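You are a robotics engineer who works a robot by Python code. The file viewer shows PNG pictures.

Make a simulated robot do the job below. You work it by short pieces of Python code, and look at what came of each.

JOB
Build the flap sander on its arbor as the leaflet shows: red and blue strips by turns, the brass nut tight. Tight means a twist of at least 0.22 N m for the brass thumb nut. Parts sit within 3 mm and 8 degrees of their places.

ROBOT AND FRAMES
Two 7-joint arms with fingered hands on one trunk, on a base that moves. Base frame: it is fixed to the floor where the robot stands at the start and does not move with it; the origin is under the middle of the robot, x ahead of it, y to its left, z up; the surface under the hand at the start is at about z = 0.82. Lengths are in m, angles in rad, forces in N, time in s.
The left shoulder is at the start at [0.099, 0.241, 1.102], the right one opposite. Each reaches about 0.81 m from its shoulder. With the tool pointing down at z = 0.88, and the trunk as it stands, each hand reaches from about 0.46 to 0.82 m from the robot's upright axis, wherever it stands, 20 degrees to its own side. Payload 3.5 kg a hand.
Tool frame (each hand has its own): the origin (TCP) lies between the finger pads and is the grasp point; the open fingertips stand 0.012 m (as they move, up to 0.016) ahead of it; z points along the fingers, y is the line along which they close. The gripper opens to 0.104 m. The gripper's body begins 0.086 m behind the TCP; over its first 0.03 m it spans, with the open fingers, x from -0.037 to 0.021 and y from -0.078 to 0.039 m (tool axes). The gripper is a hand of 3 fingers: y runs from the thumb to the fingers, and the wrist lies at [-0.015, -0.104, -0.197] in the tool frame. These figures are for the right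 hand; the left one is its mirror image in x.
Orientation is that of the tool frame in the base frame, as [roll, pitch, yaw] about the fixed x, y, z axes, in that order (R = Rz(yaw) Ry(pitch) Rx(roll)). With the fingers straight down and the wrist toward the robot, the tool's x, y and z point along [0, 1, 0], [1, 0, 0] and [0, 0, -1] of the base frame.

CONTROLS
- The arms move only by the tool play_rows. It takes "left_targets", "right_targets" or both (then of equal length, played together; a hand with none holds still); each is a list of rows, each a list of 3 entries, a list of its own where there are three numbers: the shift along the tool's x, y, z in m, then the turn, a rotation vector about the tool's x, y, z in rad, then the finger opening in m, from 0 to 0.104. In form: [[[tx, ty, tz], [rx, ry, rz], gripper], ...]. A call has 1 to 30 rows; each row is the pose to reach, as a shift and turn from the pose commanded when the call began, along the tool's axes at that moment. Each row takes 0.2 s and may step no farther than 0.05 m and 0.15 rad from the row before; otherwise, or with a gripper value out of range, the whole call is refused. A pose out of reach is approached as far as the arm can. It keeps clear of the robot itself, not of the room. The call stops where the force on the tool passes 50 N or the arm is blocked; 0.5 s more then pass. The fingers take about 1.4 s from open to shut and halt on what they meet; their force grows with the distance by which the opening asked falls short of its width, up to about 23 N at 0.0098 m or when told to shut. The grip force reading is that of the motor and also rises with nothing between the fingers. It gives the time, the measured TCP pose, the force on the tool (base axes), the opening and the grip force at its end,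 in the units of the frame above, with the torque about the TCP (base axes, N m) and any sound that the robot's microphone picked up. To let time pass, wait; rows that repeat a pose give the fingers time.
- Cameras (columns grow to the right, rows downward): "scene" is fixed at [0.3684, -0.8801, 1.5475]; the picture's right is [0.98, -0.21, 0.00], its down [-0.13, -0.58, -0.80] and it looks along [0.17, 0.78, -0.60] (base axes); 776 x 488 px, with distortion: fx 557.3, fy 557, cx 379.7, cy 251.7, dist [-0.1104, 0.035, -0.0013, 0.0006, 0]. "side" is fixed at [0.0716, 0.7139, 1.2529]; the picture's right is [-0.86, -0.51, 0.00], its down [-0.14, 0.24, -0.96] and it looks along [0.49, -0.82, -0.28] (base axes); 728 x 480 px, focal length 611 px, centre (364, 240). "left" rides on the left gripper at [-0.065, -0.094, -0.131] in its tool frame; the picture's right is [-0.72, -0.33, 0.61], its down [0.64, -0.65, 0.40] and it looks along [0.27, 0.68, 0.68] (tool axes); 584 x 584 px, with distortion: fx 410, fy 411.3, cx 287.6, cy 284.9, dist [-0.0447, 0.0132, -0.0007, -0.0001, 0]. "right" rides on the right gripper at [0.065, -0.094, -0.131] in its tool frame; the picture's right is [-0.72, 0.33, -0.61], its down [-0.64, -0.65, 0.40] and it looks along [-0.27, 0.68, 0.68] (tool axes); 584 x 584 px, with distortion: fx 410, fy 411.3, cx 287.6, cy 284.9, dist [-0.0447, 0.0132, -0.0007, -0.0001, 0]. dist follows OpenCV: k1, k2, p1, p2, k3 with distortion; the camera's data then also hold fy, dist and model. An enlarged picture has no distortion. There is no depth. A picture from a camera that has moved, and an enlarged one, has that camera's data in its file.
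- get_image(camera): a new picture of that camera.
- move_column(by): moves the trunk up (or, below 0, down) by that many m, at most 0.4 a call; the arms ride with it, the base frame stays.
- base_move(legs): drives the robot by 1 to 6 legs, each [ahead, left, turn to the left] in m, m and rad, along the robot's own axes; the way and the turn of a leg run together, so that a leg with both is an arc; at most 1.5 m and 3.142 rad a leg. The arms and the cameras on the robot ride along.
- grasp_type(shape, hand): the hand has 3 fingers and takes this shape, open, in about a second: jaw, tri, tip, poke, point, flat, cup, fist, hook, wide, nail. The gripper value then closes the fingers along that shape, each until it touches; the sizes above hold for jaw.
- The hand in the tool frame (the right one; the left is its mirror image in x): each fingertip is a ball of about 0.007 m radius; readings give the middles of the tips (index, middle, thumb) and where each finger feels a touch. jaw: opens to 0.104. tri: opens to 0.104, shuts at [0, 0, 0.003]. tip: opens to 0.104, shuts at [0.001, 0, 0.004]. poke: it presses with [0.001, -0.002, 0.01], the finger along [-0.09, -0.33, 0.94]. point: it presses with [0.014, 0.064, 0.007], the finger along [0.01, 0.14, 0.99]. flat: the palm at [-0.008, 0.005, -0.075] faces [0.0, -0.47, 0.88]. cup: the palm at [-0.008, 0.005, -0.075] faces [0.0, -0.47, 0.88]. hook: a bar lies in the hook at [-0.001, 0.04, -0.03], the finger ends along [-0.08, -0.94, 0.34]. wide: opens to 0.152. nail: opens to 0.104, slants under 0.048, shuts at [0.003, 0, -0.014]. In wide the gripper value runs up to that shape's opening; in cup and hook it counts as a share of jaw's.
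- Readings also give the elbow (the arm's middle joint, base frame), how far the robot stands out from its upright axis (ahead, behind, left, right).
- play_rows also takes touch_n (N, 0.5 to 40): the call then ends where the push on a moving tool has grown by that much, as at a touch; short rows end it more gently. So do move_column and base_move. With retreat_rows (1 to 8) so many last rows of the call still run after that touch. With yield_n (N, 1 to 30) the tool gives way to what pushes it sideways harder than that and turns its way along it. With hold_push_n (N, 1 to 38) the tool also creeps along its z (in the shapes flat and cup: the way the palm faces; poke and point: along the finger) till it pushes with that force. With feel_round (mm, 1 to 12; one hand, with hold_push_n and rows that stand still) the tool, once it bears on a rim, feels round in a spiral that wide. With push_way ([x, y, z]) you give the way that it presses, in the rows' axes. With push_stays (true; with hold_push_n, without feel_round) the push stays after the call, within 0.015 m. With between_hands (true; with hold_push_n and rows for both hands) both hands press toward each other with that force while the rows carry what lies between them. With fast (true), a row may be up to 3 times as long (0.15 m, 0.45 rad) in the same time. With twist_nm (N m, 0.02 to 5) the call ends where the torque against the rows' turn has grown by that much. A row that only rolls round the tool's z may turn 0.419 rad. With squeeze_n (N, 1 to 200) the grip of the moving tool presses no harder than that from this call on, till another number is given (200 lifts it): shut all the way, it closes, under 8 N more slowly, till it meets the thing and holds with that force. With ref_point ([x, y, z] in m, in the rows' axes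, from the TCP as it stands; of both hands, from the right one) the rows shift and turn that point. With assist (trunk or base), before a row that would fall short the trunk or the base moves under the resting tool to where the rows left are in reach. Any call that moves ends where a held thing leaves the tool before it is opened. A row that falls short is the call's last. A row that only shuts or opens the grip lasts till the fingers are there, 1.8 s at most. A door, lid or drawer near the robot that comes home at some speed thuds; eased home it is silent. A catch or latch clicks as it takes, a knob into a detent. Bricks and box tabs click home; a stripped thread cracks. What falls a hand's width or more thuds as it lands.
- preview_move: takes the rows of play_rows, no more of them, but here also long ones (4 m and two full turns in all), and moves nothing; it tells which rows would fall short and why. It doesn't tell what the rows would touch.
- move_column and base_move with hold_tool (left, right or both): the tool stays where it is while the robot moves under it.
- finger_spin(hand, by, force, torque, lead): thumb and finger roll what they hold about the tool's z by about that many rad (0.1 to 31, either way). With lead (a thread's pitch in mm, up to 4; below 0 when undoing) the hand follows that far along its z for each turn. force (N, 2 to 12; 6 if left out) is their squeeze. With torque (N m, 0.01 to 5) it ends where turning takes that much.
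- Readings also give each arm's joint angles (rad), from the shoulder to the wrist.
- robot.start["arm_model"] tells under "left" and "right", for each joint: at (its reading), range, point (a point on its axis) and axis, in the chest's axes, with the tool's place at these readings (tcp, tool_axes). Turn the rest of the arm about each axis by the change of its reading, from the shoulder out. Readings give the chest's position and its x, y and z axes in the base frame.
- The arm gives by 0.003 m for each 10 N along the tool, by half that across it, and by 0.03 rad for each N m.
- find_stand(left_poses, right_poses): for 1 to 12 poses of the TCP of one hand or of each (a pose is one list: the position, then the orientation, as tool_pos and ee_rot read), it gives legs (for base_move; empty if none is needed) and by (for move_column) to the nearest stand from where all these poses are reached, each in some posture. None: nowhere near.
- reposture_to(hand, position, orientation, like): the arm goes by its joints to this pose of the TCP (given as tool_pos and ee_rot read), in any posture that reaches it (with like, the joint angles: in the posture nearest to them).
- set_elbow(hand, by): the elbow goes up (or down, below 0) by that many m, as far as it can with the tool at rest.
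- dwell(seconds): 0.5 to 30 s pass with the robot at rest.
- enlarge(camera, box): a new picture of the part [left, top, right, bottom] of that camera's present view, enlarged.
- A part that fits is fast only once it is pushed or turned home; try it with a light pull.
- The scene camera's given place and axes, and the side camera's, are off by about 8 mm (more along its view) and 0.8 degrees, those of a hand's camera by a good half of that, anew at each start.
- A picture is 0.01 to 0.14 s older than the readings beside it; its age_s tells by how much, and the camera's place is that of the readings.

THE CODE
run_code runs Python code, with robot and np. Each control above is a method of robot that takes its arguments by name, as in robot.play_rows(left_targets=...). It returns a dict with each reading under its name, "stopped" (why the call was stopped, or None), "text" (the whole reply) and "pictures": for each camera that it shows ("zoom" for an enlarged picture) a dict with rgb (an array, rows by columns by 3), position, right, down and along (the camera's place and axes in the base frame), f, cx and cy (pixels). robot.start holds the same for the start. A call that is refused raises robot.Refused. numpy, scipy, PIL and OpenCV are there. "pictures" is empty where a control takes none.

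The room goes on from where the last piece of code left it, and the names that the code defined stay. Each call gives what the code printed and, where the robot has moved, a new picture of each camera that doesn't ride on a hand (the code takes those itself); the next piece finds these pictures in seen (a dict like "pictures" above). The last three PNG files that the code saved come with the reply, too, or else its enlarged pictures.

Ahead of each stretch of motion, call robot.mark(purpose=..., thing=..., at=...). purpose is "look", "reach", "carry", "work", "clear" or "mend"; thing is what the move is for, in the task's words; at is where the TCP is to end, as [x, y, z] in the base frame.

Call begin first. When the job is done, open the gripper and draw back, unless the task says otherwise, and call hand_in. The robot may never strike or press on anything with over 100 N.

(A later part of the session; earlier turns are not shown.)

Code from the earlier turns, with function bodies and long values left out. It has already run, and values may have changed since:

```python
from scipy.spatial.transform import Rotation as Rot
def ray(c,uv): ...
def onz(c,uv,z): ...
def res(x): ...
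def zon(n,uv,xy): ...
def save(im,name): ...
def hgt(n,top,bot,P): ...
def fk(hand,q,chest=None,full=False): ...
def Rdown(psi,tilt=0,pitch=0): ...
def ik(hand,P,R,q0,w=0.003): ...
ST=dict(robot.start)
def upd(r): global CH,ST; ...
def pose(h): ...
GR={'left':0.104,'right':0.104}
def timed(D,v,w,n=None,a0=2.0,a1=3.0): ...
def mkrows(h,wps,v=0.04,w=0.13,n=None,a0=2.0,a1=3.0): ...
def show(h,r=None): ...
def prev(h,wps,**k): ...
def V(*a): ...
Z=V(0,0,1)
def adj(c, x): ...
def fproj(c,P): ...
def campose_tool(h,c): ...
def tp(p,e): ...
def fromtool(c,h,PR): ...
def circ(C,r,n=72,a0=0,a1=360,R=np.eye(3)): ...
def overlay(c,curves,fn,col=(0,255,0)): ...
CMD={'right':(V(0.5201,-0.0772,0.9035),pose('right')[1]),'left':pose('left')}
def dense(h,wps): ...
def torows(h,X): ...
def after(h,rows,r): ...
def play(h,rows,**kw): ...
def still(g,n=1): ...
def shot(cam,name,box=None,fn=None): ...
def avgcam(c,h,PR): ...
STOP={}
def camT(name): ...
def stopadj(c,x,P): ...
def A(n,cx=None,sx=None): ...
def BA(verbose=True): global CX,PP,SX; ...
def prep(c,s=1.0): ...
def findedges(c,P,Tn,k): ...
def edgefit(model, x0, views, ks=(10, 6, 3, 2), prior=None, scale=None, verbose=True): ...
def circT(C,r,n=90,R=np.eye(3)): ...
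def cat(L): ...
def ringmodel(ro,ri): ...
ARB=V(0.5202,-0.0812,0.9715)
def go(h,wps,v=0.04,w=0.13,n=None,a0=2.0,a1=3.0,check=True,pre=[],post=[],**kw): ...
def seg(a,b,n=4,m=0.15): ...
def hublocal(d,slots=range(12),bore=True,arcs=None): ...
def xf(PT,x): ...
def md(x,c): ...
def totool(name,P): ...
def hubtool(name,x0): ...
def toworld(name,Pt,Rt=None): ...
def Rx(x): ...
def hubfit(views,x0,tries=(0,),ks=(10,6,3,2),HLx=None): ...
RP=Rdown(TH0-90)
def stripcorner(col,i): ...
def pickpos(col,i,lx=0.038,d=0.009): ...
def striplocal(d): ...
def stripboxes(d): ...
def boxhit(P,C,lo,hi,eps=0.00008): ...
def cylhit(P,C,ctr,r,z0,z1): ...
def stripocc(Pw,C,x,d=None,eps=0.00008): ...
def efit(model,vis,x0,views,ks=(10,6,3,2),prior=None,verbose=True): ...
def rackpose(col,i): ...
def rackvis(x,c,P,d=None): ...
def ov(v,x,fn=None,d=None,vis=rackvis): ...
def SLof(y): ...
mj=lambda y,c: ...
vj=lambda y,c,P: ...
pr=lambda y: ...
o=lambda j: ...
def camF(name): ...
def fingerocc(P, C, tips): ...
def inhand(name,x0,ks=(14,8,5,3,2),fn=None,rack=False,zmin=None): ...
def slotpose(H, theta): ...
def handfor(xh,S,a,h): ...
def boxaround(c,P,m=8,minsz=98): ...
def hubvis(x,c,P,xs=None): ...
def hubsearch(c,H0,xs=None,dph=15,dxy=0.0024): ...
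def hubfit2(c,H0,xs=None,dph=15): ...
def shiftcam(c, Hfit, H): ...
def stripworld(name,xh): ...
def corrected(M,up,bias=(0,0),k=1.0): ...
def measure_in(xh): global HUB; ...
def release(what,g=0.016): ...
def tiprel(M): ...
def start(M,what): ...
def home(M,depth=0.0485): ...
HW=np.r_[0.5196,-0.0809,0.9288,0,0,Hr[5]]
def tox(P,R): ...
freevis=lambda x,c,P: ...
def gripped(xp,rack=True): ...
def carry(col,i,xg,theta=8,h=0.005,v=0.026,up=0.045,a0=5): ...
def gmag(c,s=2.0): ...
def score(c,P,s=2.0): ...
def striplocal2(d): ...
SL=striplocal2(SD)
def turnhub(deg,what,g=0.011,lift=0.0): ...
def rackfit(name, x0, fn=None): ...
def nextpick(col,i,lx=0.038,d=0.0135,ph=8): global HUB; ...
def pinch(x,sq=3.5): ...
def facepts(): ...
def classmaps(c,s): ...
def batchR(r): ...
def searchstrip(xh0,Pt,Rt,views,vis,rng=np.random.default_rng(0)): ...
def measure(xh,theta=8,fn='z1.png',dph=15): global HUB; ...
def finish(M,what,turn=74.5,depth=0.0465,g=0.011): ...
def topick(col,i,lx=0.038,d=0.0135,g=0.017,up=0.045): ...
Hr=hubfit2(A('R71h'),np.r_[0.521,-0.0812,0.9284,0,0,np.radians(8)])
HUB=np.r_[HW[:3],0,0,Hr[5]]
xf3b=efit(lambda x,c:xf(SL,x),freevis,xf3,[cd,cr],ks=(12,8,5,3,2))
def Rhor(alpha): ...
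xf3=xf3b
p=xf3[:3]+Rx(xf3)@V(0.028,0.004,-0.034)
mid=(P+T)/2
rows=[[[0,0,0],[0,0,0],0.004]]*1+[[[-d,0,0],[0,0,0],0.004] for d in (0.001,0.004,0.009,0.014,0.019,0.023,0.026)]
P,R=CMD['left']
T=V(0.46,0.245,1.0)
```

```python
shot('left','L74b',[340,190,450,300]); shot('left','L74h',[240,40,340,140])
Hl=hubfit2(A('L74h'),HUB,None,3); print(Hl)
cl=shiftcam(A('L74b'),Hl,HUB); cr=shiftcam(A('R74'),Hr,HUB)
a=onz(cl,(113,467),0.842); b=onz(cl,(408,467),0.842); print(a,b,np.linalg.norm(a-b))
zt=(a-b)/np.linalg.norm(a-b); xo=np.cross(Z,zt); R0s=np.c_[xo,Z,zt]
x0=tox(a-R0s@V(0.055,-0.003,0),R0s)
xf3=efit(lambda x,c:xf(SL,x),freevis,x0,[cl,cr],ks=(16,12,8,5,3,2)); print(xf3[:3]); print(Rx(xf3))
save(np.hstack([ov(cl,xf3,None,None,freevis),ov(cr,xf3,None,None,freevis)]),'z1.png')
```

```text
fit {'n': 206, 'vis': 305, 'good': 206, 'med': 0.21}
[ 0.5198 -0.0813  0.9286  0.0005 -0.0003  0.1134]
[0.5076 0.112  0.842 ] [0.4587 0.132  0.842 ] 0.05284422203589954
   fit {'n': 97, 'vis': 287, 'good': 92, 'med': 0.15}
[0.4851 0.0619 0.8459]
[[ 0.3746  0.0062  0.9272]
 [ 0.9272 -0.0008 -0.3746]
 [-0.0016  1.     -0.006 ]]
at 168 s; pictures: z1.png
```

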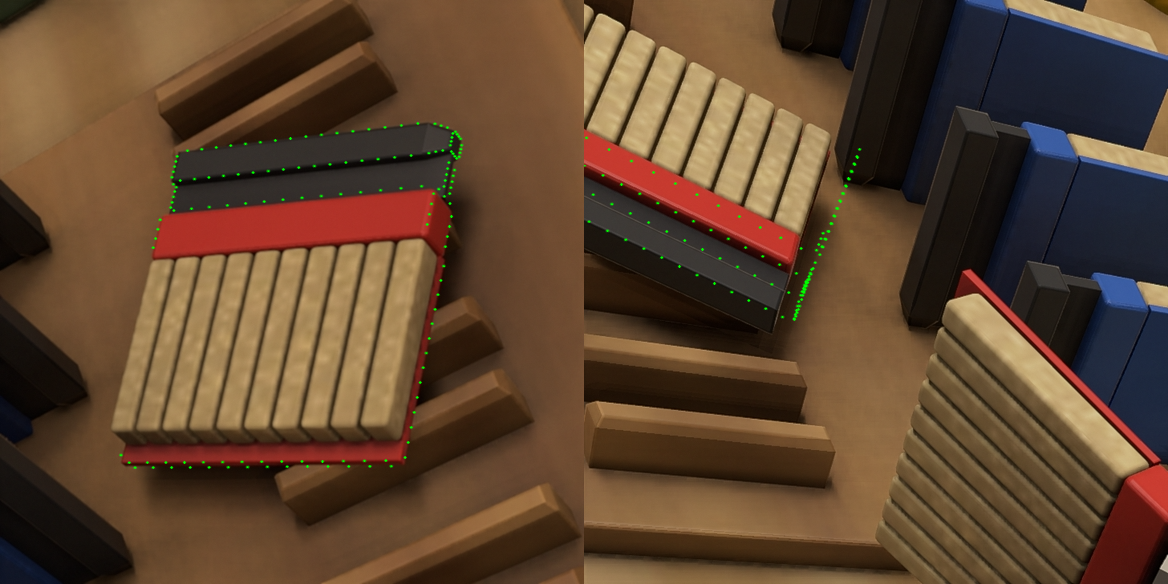

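```python
shot('right','R74h',[105,85,245,225]); STOP['R74h']=('r',67.3)
Hr=hubfit2(A('R74h'),np.r_[0.521,-0.0812,0.9284,0,0,np.radians(6.5)],None,4); HUB=np.r_[HW[:3],0,0,Hr[5]]; print(np.degrees(HUB[5]))
cl=shiftcam(A('L74b'),np.r_[Hl[:5],HUB[5]],HUB); cr=shiftcam(A('R74'),Hr,HUB)
a=onz(cl,(122,464),0.842); b=onz(cl,(406,463),0.842); print(a,b,np.linalg.norm(a-b))
zt=(a-b)/np.linalg.norm(a-b); xo=np.cross(Z,zt); R0s=np.c_[xo,Z,zt]
x0=tox(a-R0s@V(0.055,-0.003,0),R0s)
xf3=efit(lambda x,c:xf(SL,x),freevis,x0,[cl,cr],ks=(20,14,8,5,3,2)); print(xf3[:3]); print(Rx(xf3))
save(np.hstack([ov(cl,xf3,None,None,freevis),ov(cr,xf3,None,None,freevis)]),'z1.png')
```

```text
fit {'n': 269, 'vis': 304, 'good': 268, 'med': 0.09}
6.445226484357707
[0.4994 0.1115 0.842 ] [0.4518 0.129  0.842 ] 0.05075494732956716
   fit {'n': 130, 'vis': 287, 'good': 106, 'med': 0.23}
[0.4811 0.0589 0.8441]
[[ 0.3434  0.0082  0.9392]
 [ 0.939   0.0174 -0.3435]
 [-0.0191  0.9998 -0.0017]]
at 168 s; pictures: z1.png
```

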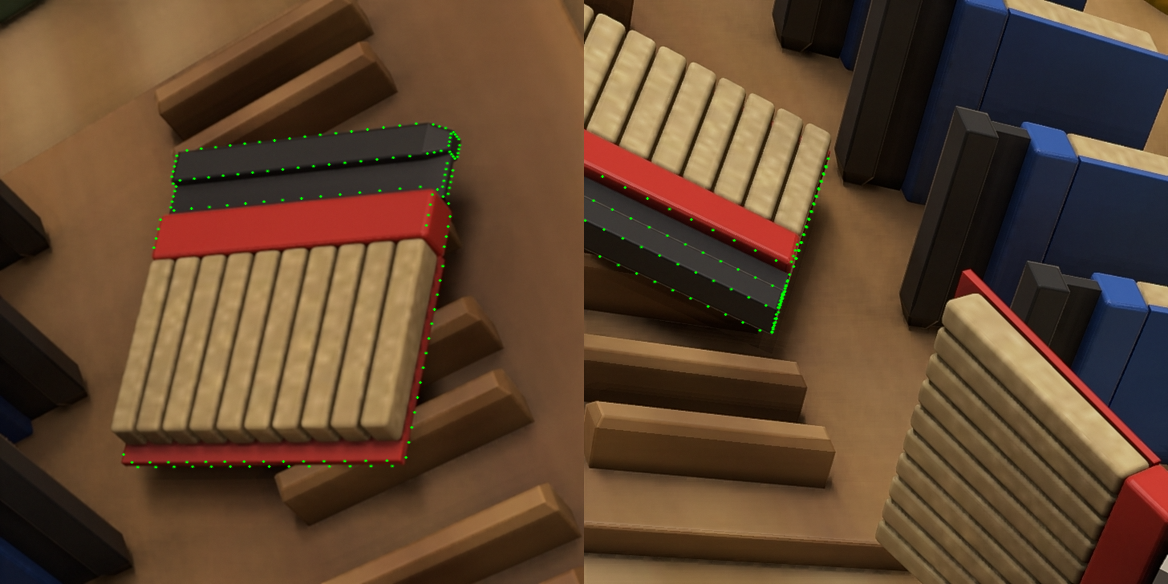

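```python
robot.mark(purpose='mend',thing='fallen red strip',at=[0.471,0.09,0.846])
r=upd(robot.grasp_type(shape='tip',hand='right')); GR['right']=0.104
print(ST['text'])
shot('right','R75',fn='z1.png'); shot('scene','S75',[320,220,440,340],'z2.png')
```

```text
time_s: 168.7
left_tool_pos: [0.4601, 0.2457, 0.9983]
left_ee_rot: [-3.14, 0.002, 0.433]
left_wrist_force: [0.4, -0.2, 0.7]
left_moment: [0.04, 0.02, -0.01]
left_width: 0.0211
left_gripper_force: 0.0
left_shape: jaw
left_fingertips: [[-0.0061, 0.0181, 0.0042], [0.0115, 0.0185, 0.0035], [0.0003, -0.0174, 0.0024]]
left_joint angles: [2.185, 1.244, -1.737, 2.007, 2.023, -1.11, -0.412]
left_elbow: [0.2129, 0.5151, 1.152]
right_tool_pos: [0.4997, -0.241, 0.985]
right_ee_rot: [-3.141, 0.003, 2.27]
right_wrist_force: [-0.5, -0.3, -0.4]
right_moment: [0.0, -0.01, -0.02]
right_width: 0.0938
right_gripper_force: 0.1
right_shape: tip
right_fingertips: [[0.0005, 0.0553, 0.0025], [-0.0088, -0.0033, -0.0439], [0.0003, -0.0566, 0.0015]]
right_joint angles: [1.648, 1.166, -1.138, 2.058, 1.539, -1.232, 0.195]
right_elbow: [0.2403, -0.5087, 1.099]
trunk travel left (down, up): [-0.203, 0.551]
robot x, y, heading: [0.0034, -0.0002, 0.002]
stands out: [0.553, 0.24, 0.584, 0.579]
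chest position: [0.0773, -0.0008, 1.1121]
chest axes: [[0.9766, 0.0, -0.215], [0.0, 1.0, 0.0], [0.215, 0.0, 0.9766]]
at 169 s; pictures: scene, side, z1.png, z2.png
```

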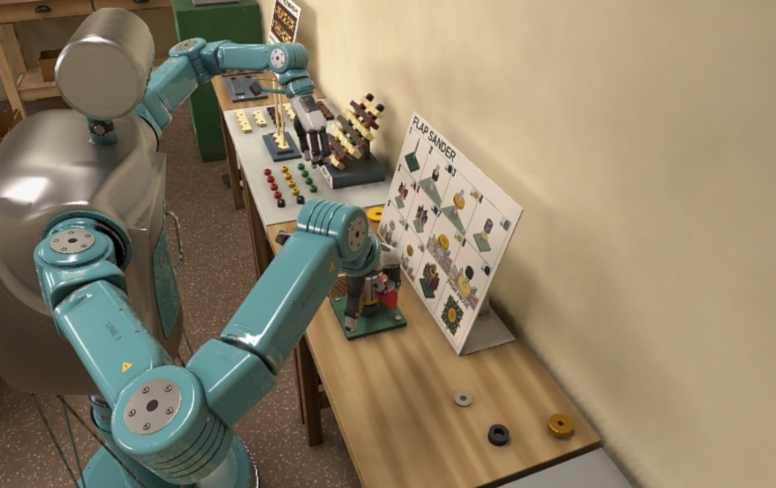

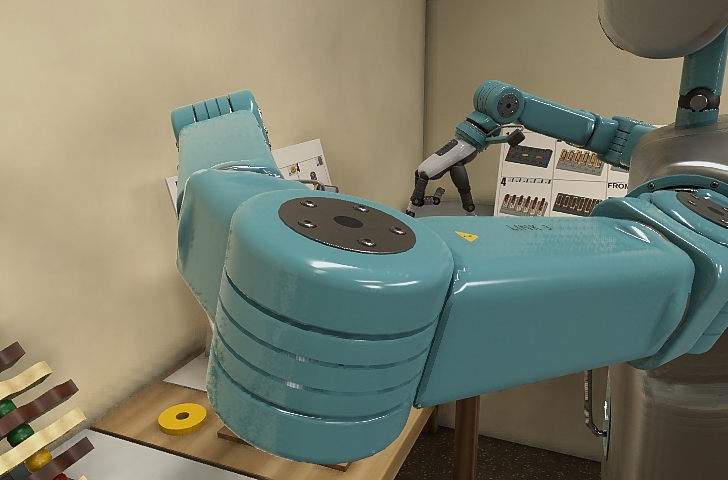

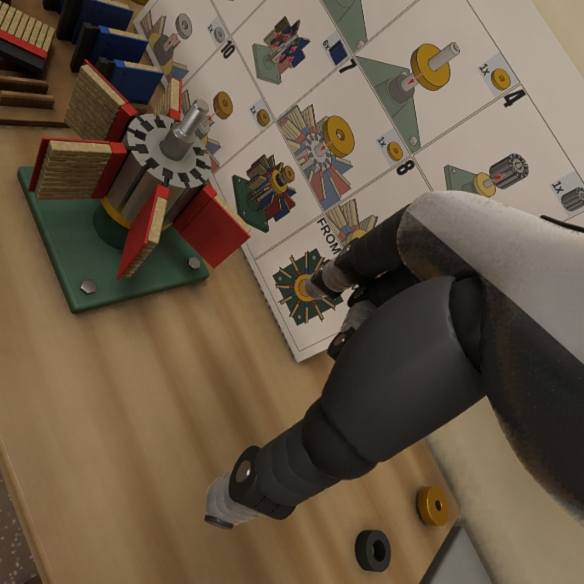

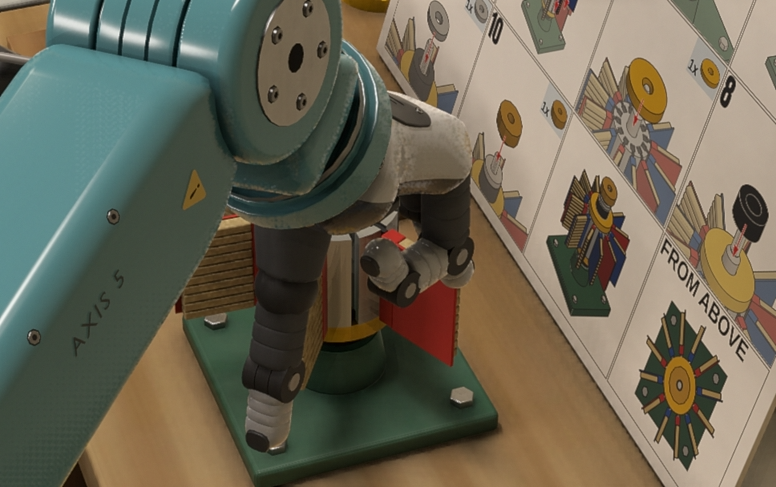

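```python
P,R=pose('right'); c=A('S75')
for nm,uv,x in (('DIP',(408,291),-0.019),('PIP',(460,256),-0.021),('tip',(385,262),-0.009)):
    d=R.T@ray(c,uv)[0]; o=R.T@(c['position']-P); t=(x-o[0])/d[0]; print(nm,o+t*d)
Rs3=Rx(xf3); G3=xf3[:3]+Rs3@V(0.026,-0.0015,-0.0205); psi3=np.degrees(np.arctan2(Rs3[1,0],Rs3[0,0])); print(G3,psi3)
for tl in(-25,25): print(tl,Rdown(psi3,tl)[:,2])
```

```text
DIP [-0.019  -0.0003 -0.0348]
PIP [-0.021   0.0294 -0.0336]
tip [-0.009  -0.0014 -0.0441]
[0.4708 0.0904 0.8422] 69.91305274089157
-25 [ 0.3969 -0.1451 -0.9063]
25 [-0.3969  0.1451 -0.9063]
at 169 s; pictures: none, as the robot has not moved
```

```python
HP_=[(V(0.065,-0.094,-0.131),0.028,'cam'),(V(0.03,-0.09,-0.14),0.015,'bracket'),(V(-0.008,-0.03,-0.1),0.04,'palm'),(V(-0.005,0.02,-0.08),0.028,'knuckles'),(V(-0.012,-0.065,-0.145),0.045,'flange'),(V(-0.015,-0.104,-0.197),0.05,'wrist'),(V(0,0.04,-0.03),0.02,'fingers'),(V(0,-0.04,-0.03),0.015,'thumb')]
def obst(p):
    o={}; r=np.linalg.norm(p[:2]-ARB[:2])
    o['wheel']=np.hypot(max(r-0.077,0),max(p[2]-0.93,0)); o['arbor']=np.hypot(max(r-0.008,0),max(p[2]-0.972,0))
    a=V(0.6593,-0.2312,0.8207); u=V(0.6017,0.1865,0.82)-a; L=np.linalg.norm(u); u/=L; w=V(0.7388,-0.218,1.114)-a; w-=u*(w@u); Hh=np.linalg.norm(w); w/=Hh
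    q=a+u*np.clip((p-a)@u,0,L)+w*np.clip((p-a)@w,0,Hh); o['leaflet']=np.linalg.norm(p-q)
    o['table']=p[2]-0.821 if p[0]>0.33 else 1
    return o
def clear(h,wps,**k):
    X=timed(dense(h,wps),0.01,0.04); R0_=CMD[h][1]; worst={}
    for x in X:
        R=R0_@Rot.from_rotvec(x[3:6]).as_matrix()
        for p,rad,nm in HP_:
            p=p*(V(-1,1,1) if h=='left' else 1)
            for k_,d in obst(x[:3]+R@p).items():
                if d-rad<worst.get(k_,(9,))[0]: worst[k_]=(round(d-rad,3),nm)
    print('   clearance',worst)
RE=Rdown(psi3,-15); TE=G3-0.003*RE[:,2]
wps=[(V(0.44,-0.17,1.03),Rdown(50,-5),0.07),(V(0.44,0.06,1.02),RE,0.068),(TE+0.09*Z,RE),(TE+0.025*Z,RE)]
clear('right',wps); prev('right',wps,v=0.034,a1=5)
```

```text
clearance {'wheel': (np.float64(0.06), 'palm'), 'arbor': (np.float64(0.072), 'fingers'), 'leaflet': (np.float64(0.128), 'fingers'), 'table': (np.float64(0.058), 'fingers')}
18 rows
every row is in reach
right fingertips at the last pose, as now bent (base frame): [[0.489, 0.143, 0.866], [0.464, 0.087, 0.917], [0.449, 0.034, 0.867]]
at 171 s; pictures: scene, side
```

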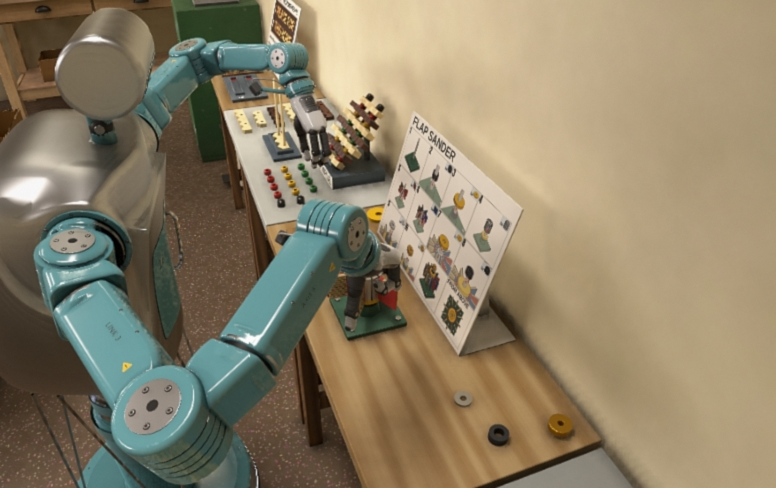

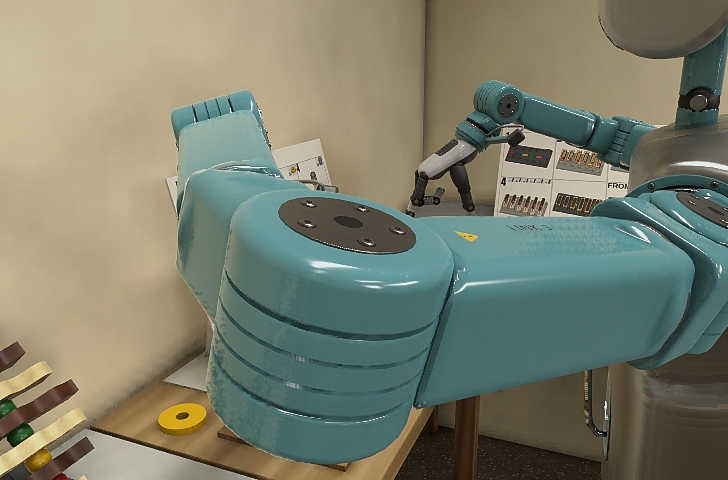

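```python
RPARK=(V(0.50,-0.24,0.985),Rdown(40))
go('right',wps,v=0.034,a1=5)
print(ST['right_fingertips'])
shot('right','R76',fn='z3.png'); c=A('R76'); shot('right','R76b',boxaround(c,xf(SL,xf3)[0],30)); shot('left','L76',[320,170,470,320],'z2.png')
c=A('R76b')
best=max((score(c,(xf(SL,xf3)[0]+V(a,b,0))[freevis(xf3,c,xf(SL,xf3)[0])],3.0),a,b) for a in np.arange(-0.005,0.005,0.0004) for b in np.arange(-0.005,0.005,0.0004)); print(best)
x0=xf3+np.r_[best[1],best[2],0,0,0,0]
x=efit(lambda x,c:xf(SL,x),freevis,x0,[c],ks=(10,6,3,2),prior=lambda y:np.r_[(y[:3]-x0[:3])/0.001,(y[3:]-x0[3:])/0.02]); print(x-xf3)
ov(c,x,'z1.png',None,freevis); xr3=x
g=totool('R76b',x[:3]+Rx(x)@V(0.026,-0.0015,-0.0205)); print('grip point in tool',g, 'world delta',CMD['right'][1]@(g-V(0,0,0.003)))
```

```text
right t 177.1 P [0.4694 0.0891 0.8686] psi 69.89 z [ 0.2481 -0.0924 -0.9643] F [0.1, 0.0, -0.4] M [-0.03, 0.0, -0.02] w 0.0667 gf 0.0 stop: None
   read-cmd mm [-0.7 -1.5 -1.4] mrad [-3.6 -5.3 -0.4] sound []
[[-0.0006, 0.0409, 0.0045], [-0.0091, -0.0039, -0.0471], [0.0006, -0.0419, 0.0033]]
(np.float32(0.019730201), np.float64(0.0014000000000000028), np.float64(0.00020000000000000226))
   fit {'n': 69, 'vis': 132, 'good': 61, 'med': 0.41}
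[ 0.0015  0.0005  0.0002 -0.0066 -0.0013  0.0069]
grip point in tool [0.005  0.0017 0.0267] world delta [ 0.0018  0.0011 -0.0242]
at 177 s; pictures: scene, side, z3.png, z2.png, z1.png
```

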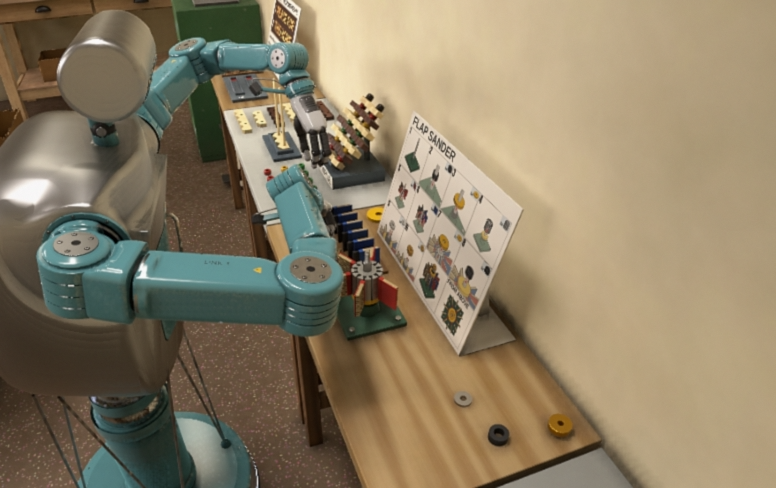

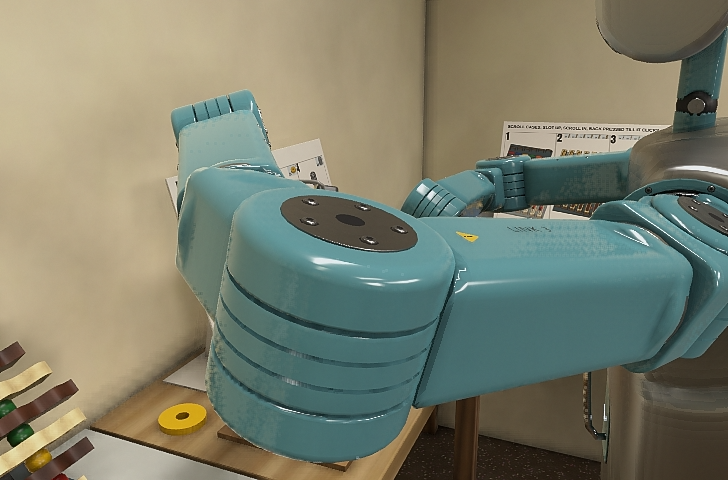

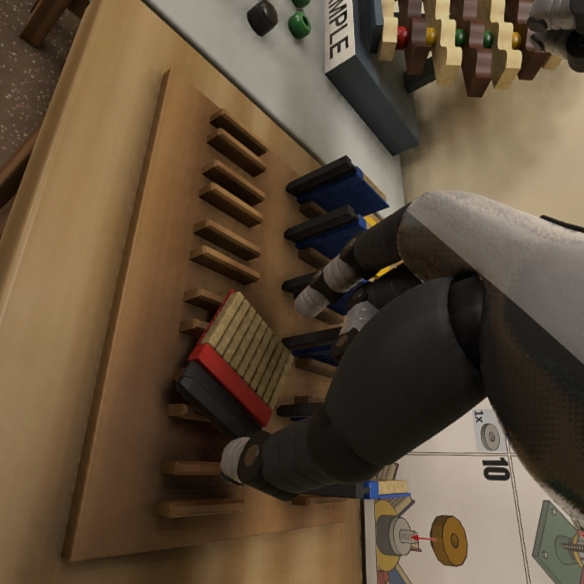

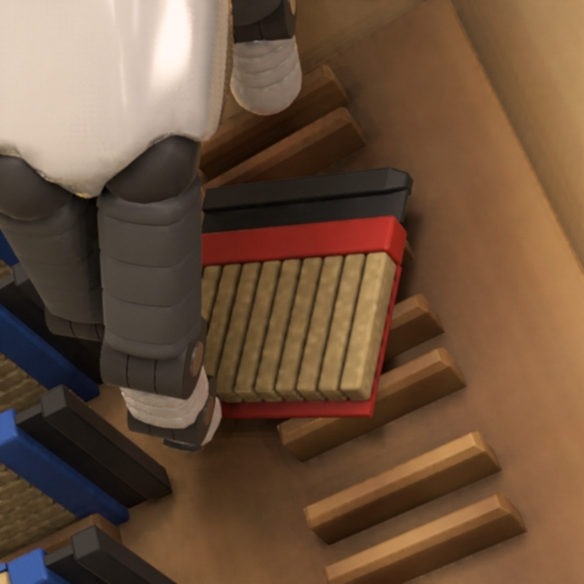

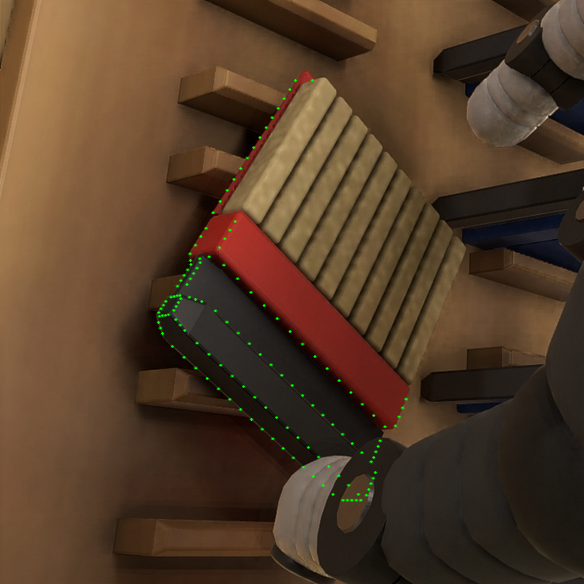

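```python
P,R=CMD['right']; T=P+V(0.0014,0.0004,-0.0243)
go('right',[(T+0.014*Z,R,0.061),(T,R,0.061)],v=0.005,a0=0.5,a1=1,check=False,touch_n=3)
print(ST['right_fingertips'],ST.get('right_touch'))
shot('right','R77b',[170,270,390,490],'z1.png'); shot('left','L77',[320,170,470,320],'z2.png')
c=A('R77b')
def refit(name,x,rng=0.004,pz=0.001):
    c=A(name); P=xf(SL,x)[0]; P=P[freevis(x,c,P)]; g=np.arange(-rng,rng,0.0004)
    best=max((score(c,P+V(a,b,0),3.0),a,b) for a in g for b in g); x0=x+np.r_[best[1],best[2],0,0,0,0]
    return efit(lambda x,c:xf(SL,x),freevis,x0,[c],ks=(10,6,3,2),prior=lambda y:np.r_[(y[:3]-x0[:3])/pz,(y[3:]-x0[3:])/0.02])
x=refit('R77b',xr3); ov(c,x,'z1.png',None,freevis); print(x-xf3)
Pw,Rw=toworld('R77b',np.zeros(3),np.eye(3))
for i in(0,2): print('tip in strip frame',Rx(x).T@(Pw+Rw@np.array(ST['right_fingertips'][i])-x[:3]))
```

```text
right t 178.9 P [0.4716 0.0908 0.8509] psi 69.89 z [ 0.2481 -0.0924 -0.9643] F [-0.6, 0.9, 0.1] M [0.02, -0.03, 0.0] w 0.0609 gf 0.1 stop: stopped in row 6 (right hand): the force on the tool changed by as much as was asked; the commanded pose now lies on the row's line, as far along as the tool got
   read-cmd mm [0. 0. 0.] mrad [0. 0. 0.] sound []
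[[0.0003, 0.0366, 0.004], [-0.0091, -0.0039, -0.0471], [-0.001, -0.0388, 0.0029]] None
   fit {'n': 54, 'vis': 131, 'good': 45, 'med': 0.43}
[ 0.0016  0.0014  0.0011 -0.01   -0.0096  0.0229]
tip in strip frame [ 0.0625  0.0017 -0.0199]
tip in strip frame [-0.0129  0.0031 -0.0192]
at 179 s; pictures: scene, side, z2.png, z1.png
```

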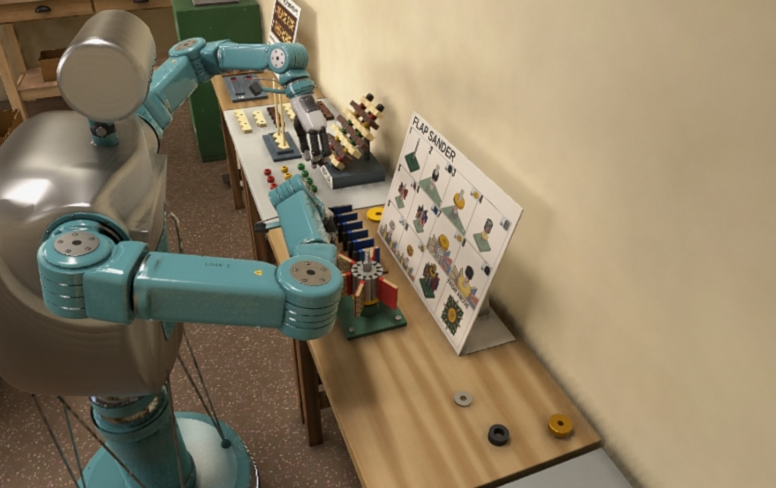

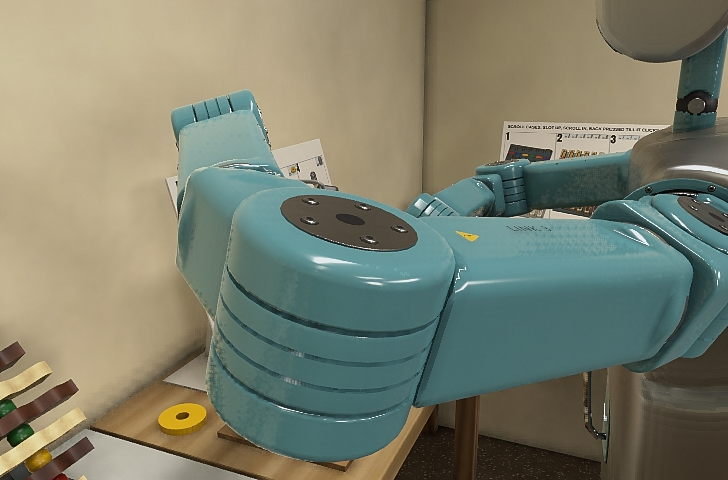

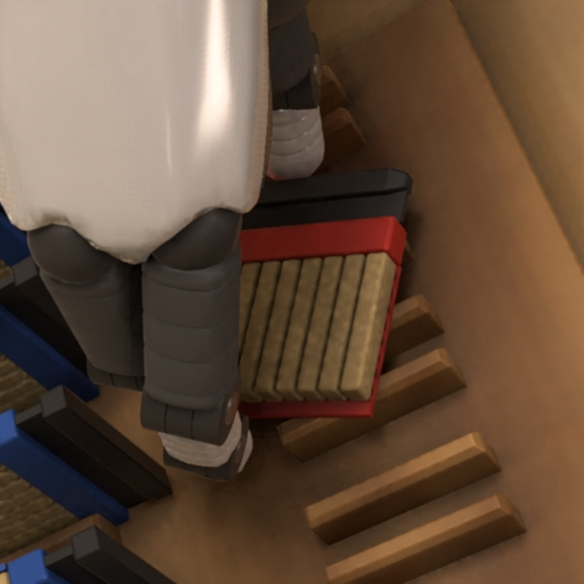

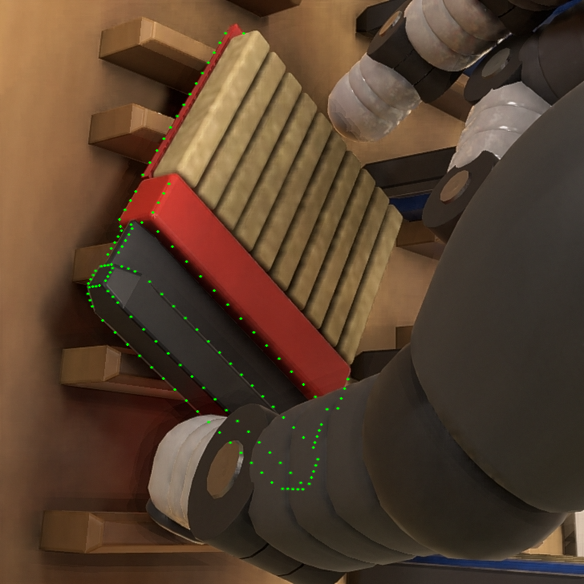

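```python
rows=[[(R.T@(0.0012*Rs3[:,0]-z*Z)).tolist(),[0,0,0],0.0565] for z in (0,0,0.002,0.004,0.0048)]
play('right',rows,touch_n=3)
print(ST['right_fingertips'],ST.get('right_touch'))
shot('right','R78b',[170,270,390,490]); x=refit('R78b',x,0.003); ov(A('R78b'),x,'z1.png',None,freevis); shot('left','L78',[320,170,470,320],'z2.png')
Pw,Rw=toworld('R78b',np.zeros(3),np.eye(3))
for i in(0,2): print('tip in strip frame',Rx(x).T@(Pw+Rw@np.array(ST['right_fingertips'][i])-x[:3]), 'z',(Pw+Rw@np.array(ST['right_fingertips'][i]))[2])
```

```text
right t 180.3 P [0.4719 0.0912 0.8454] psi 69.89 z [ 0.2481 -0.0924 -0.9643] F [0.3, -0.7, -0.2] M [0.01, 0.0, -0.01] w 0.0564 gf 0.0 stop: None
   read-cmd mm [-0.1 -0.7 -0.7] mrad [0. 0. 0.] sound []
[[0.0004, 0.0362, 0.0044], [-0.0091, -0.0039, -0.0471], [0.0006, -0.0362, 0.0033]] None
   fit {'n': 52, 'vis': 131, 'good': 50, 'med': 0.27}
tip in strip frame [ 0.0617 -0.0035 -0.0192] z 0.8413272759550949
tip in strip frame [-0.0107 -0.0031 -0.0197] z 0.84241250419291
at 180 s; pictures: scene, side, z1.png, z2.png
```

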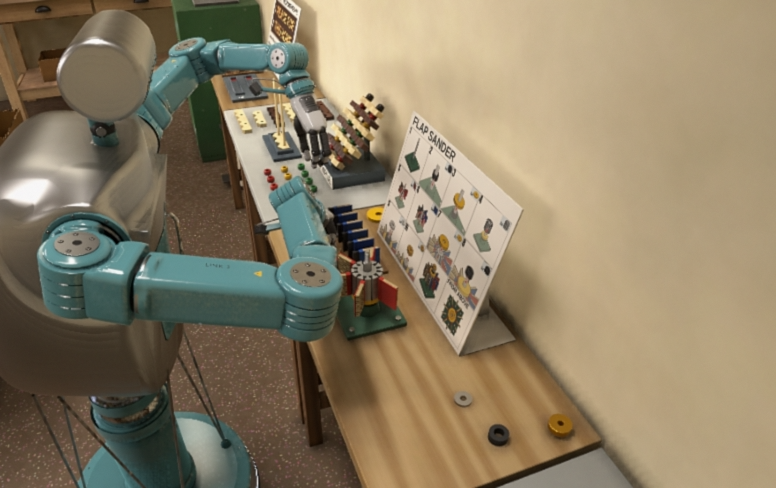

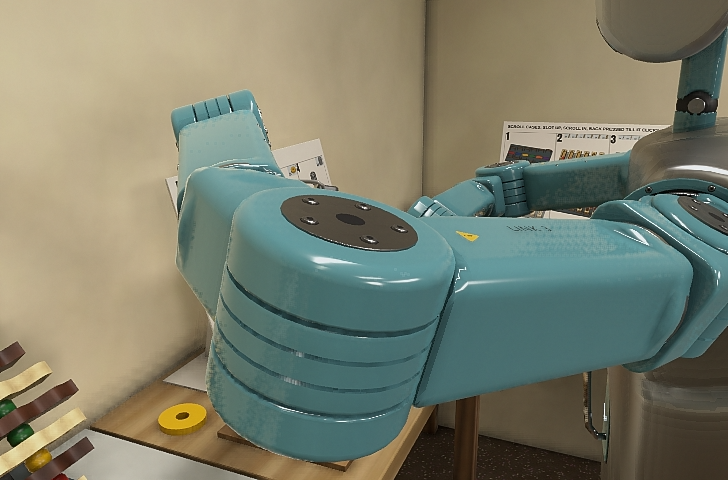

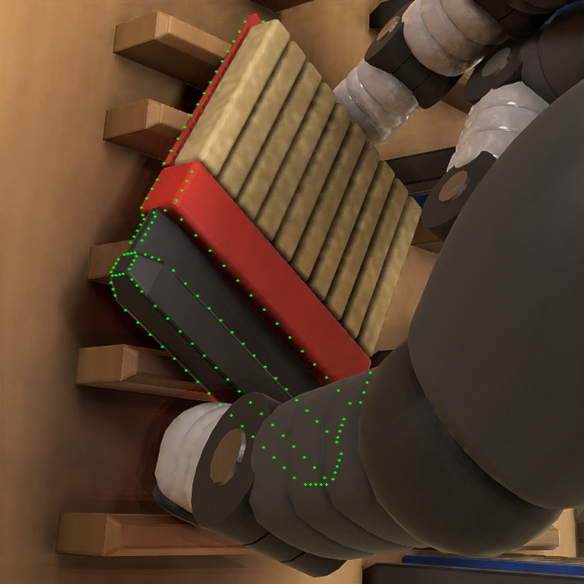

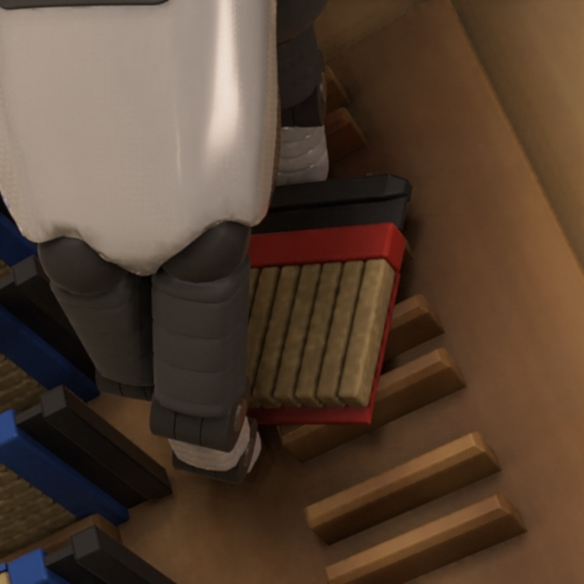

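```python
import inspect
a=shot('right','c1r',fn='a1.png'); b=shot('left','c1l',fn='a2.png')
c=A('c1l'); box=boxaround(c,xf(SL,x)[0],50); shot('left','c1lz',box,'a3.png')
```

```text
at 180 s; pictures: a1.png, a2.png, a3.png
```

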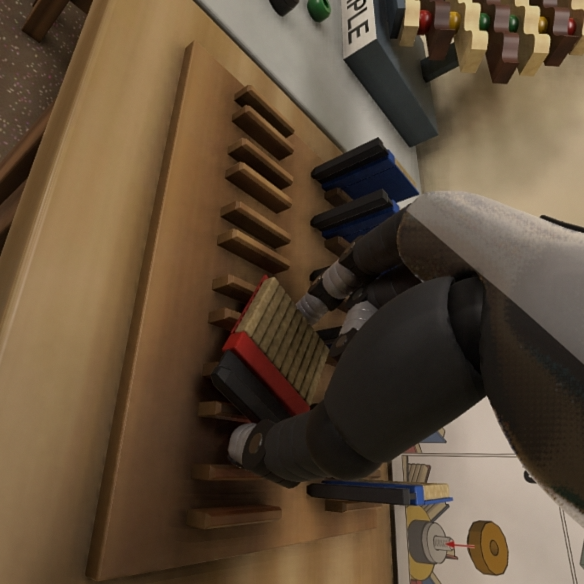

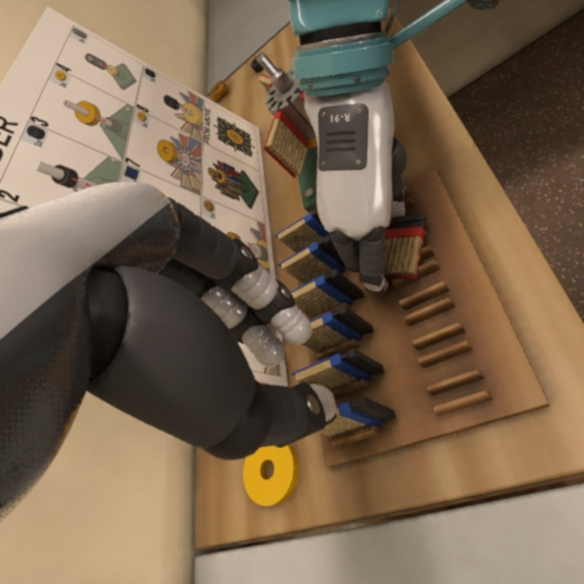

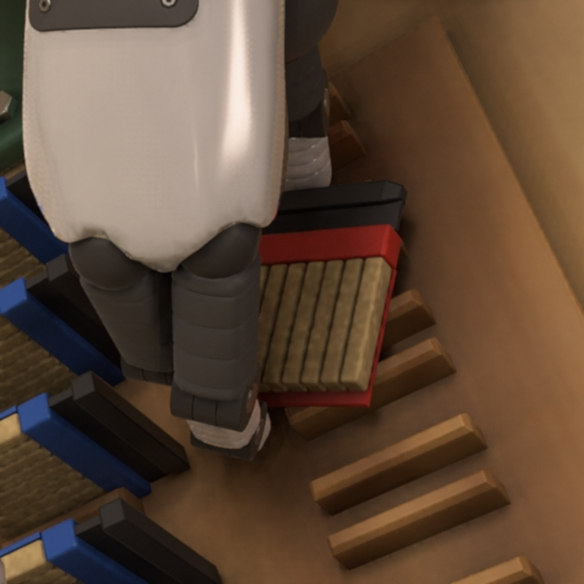

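```python
P,R=CMD['right']
robot.mark(purpose='mend',thing='fallen red strip',at=(P+0.001*Z).tolist())
d=(R.T@(0.001*Z)).tolist()
r=play('right',[[d,[0,0,0],0.0]]*3,squeeze_n=4)
print(ST['right_fingertips'],ST.get('right_touch'),ST['right_gripper_force'],ST['right_width'])
shot('right','c2r',[150,230,400,480],'a1.png'); shot('left','c2lz',box,'a2.png')
```

```text
right t 181.4 P [0.4719 0.0912 0.8454] psi 69.89 z [ 0.2481 -0.0924 -0.9643] F [0.1, 1.0, 0.1] M [0.0, 0.01, 0.03] w 0.0534 gf 4.4 stop: None
   read-cmd mm [-0.1 -0.7 -1.7] mrad [0. 0. 0.] sound []
[[0.0003, 0.0338, 0.0038], [-0.009, -0.0043, -0.053], [0.0007, -0.0356, 0.0027]] [[0.0001, 0.0277, 0.0039], None, [-0.0001, -0.0288, 0.0031]] 4.4 0.0534
at 181 s; pictures: scene, side, a1.png, a2.png
```

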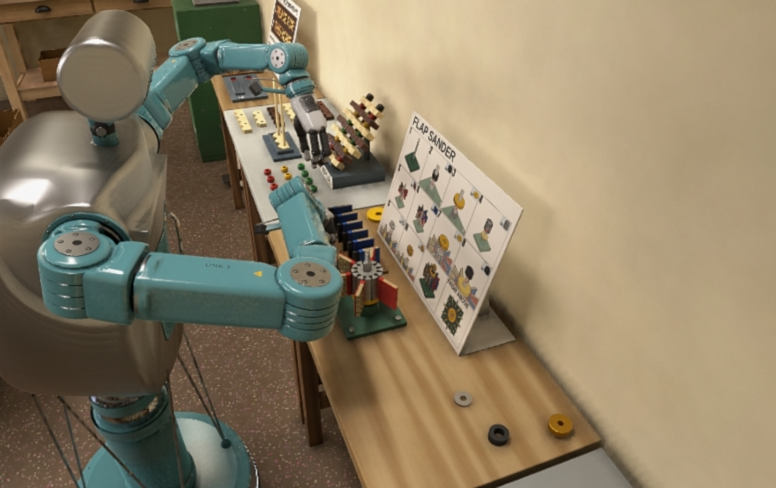

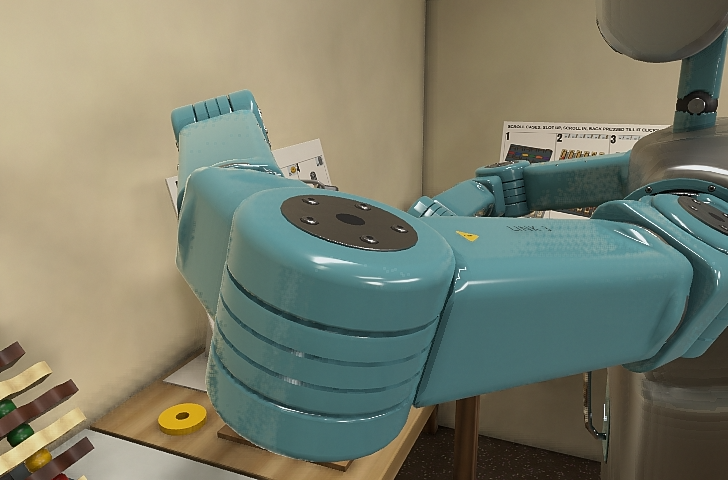

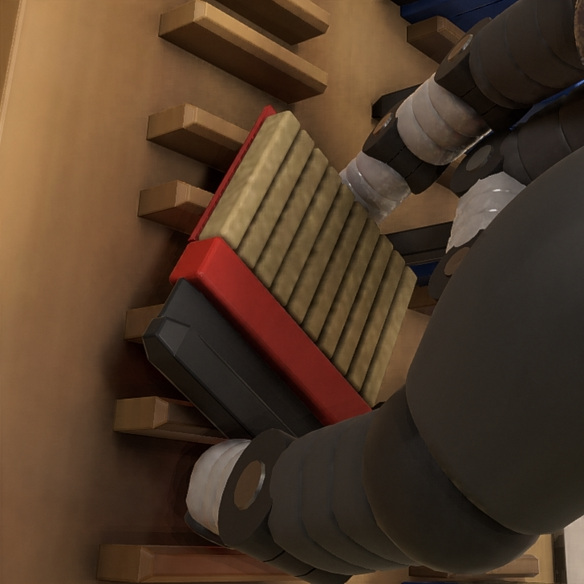

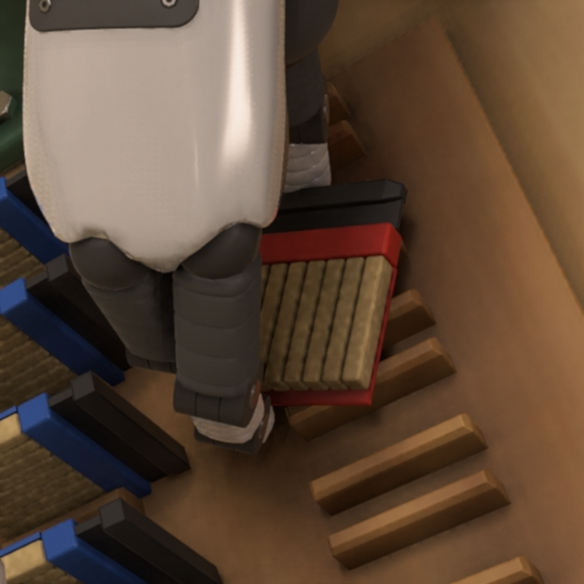

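```python
P,R=CMD['right']
robot.mark(purpose='mend',thing='fallen red strip',at=(P+0.014*Z).tolist())
rows=[[(R.T@(h*Z)).tolist(),[0,0,0],0.0] for h in (0.002,0.005,0.009,0.014)]
r=play('right',rows)
print(ST['right_fingertips'],ST.get('right_touch'),ST['right_gripper_force'],ST['right_width'])
shot('right','c3r',[150,230,400,480],'a1.png'); shot('left','c3lz',box,'a2.png')
```

```text
right t 182.7 P [0.4699 0.0903 0.8609] psi 69.89 z [ 0.2481 -0.0924 -0.9643] F [-0.2, -0.2, -0.8] M [0.03, -0.03, 0.03] w 0.0535 gf 3.5 stop: None
   read-cmd mm [-2.1 -1.6 -0.2] mrad [0. 0. 0.] sound []
[[0.0004, 0.0343, 0.0042], [-0.0089, -0.0028, -0.0553], [0.0007, -0.0356, 0.0027]] [[0.0004, 0.0282, 0.0039], None, [-0.0005, -0.0294, 0.0028]] 3.5 0.0535
at 183 s; pictures: scene, side, a1.png, a2.png
```

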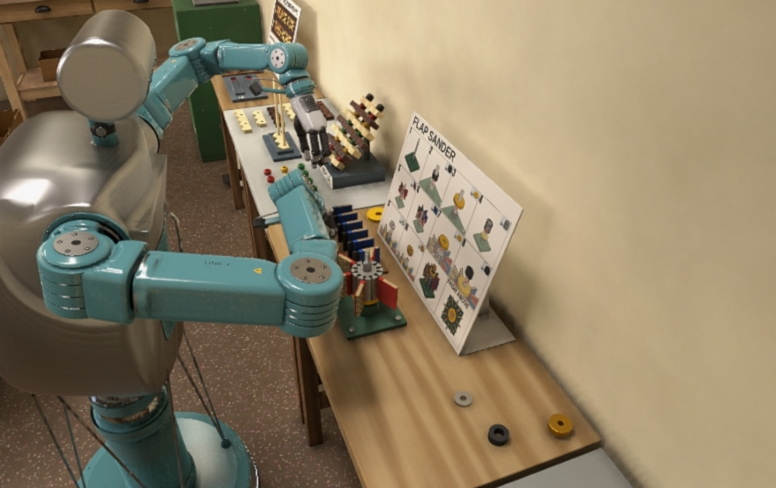

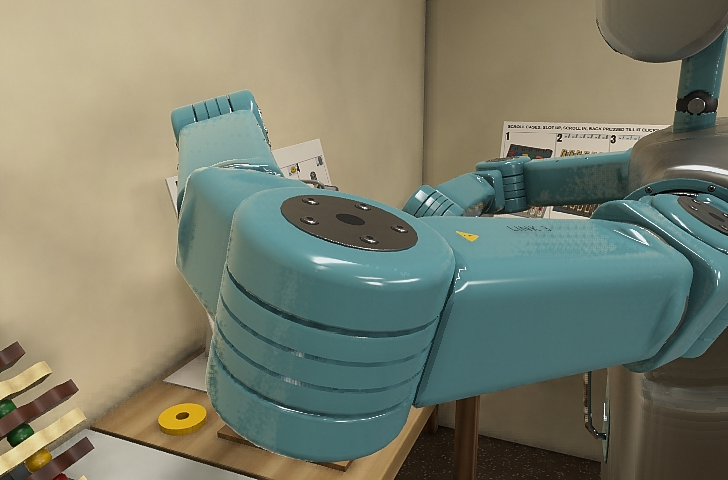

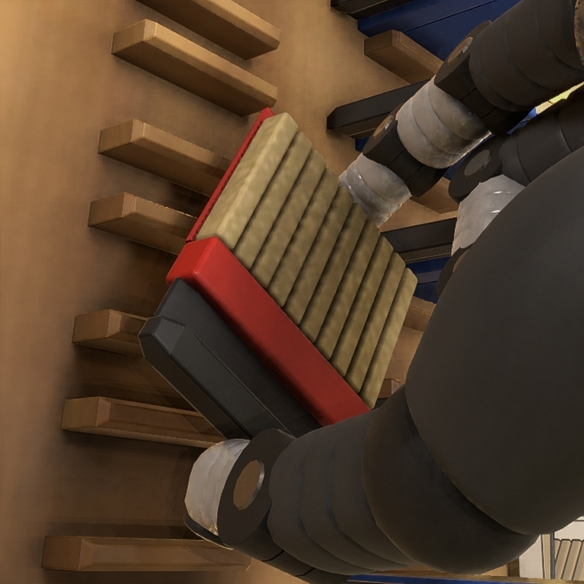

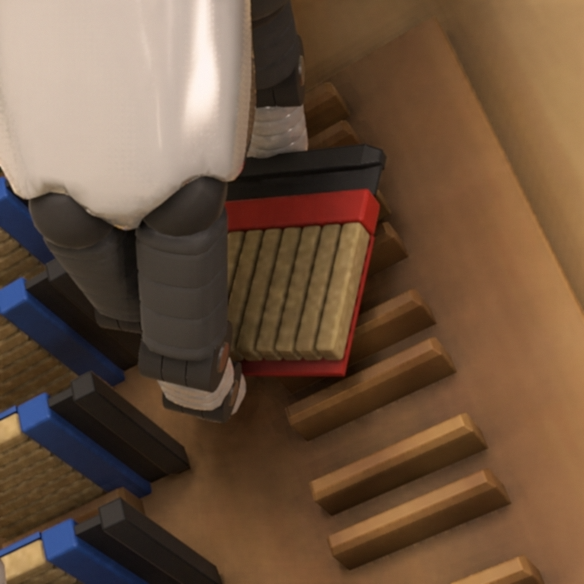

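```python
x0=x.copy(); x0[2]+=0.0145; x0[:2]+=[-0.0005,-0.0005]
cr=A('c3r'); cl=A('c3lz')
def fvis(x,c,P):
    return ~stripocc(P,c['position'],x)
xr=efit(lambda x,c:xf(SL,x),fvis,x0,[cr],ks=(14,8,5,3,2),prior=lambda y:np.r_[(y[:3]-x0[:3])/0.002,(y[3:]-x0[3:])/0.04])
xl=efit(lambda x,c:xf(SL,x),fvis,x0,[cl],ks=(20,14,8,5,3,2),prior=lambda y:np.r_[(y[:3]-x0[:3])/0.002,(y[3:]-x0[3:])/0.04])
Pr,Rr=pose('right')
for xx in (xr,xl):
    print(np.round(Rr.T@(xx[:3]-Pr)*1000,1)); print(np.round(Rr.T@Rx(xx),3))
    for t in (ST['right_touch'][0],ST['right_touch'][2]): print('  touch local',np.round(1000*Rx(xx).T@(Pr+Rr@np.array(t)-xx[:3]),1))
save(np.hstack([ov(cr,xr,None,None,fvis),ov(cl,xl,None,None,fvis)]),'a1.png')
```

```text
fit {'n': 56, 'vis': 131, 'good': 53, 'med': 0.22}
   fit {'n': 39, 'vis': 137, 'good': 37, 'med': 0.12}
[-20.  -24.5   6.2]
[[-0.022 -0.242 -0.97 ]
 [ 0.999 -0.041 -0.012]
 [-0.037 -0.969  0.243]]
  touch local [ 52.3  -4.9 -21. ]
  touch local [ -5.2  -1.3 -19.7]
[-19.7 -24.7   6.2]
[[-0.005 -0.25  -0.968]
 [ 1.     0.013 -0.009]
 [ 0.015 -0.968  0.25 ]]
  touch local [ 52.7  -2.1 -20.5]
  touch local [ -4.9  -1.5 -19.4]
at 183 s; pictures: a1.png
```

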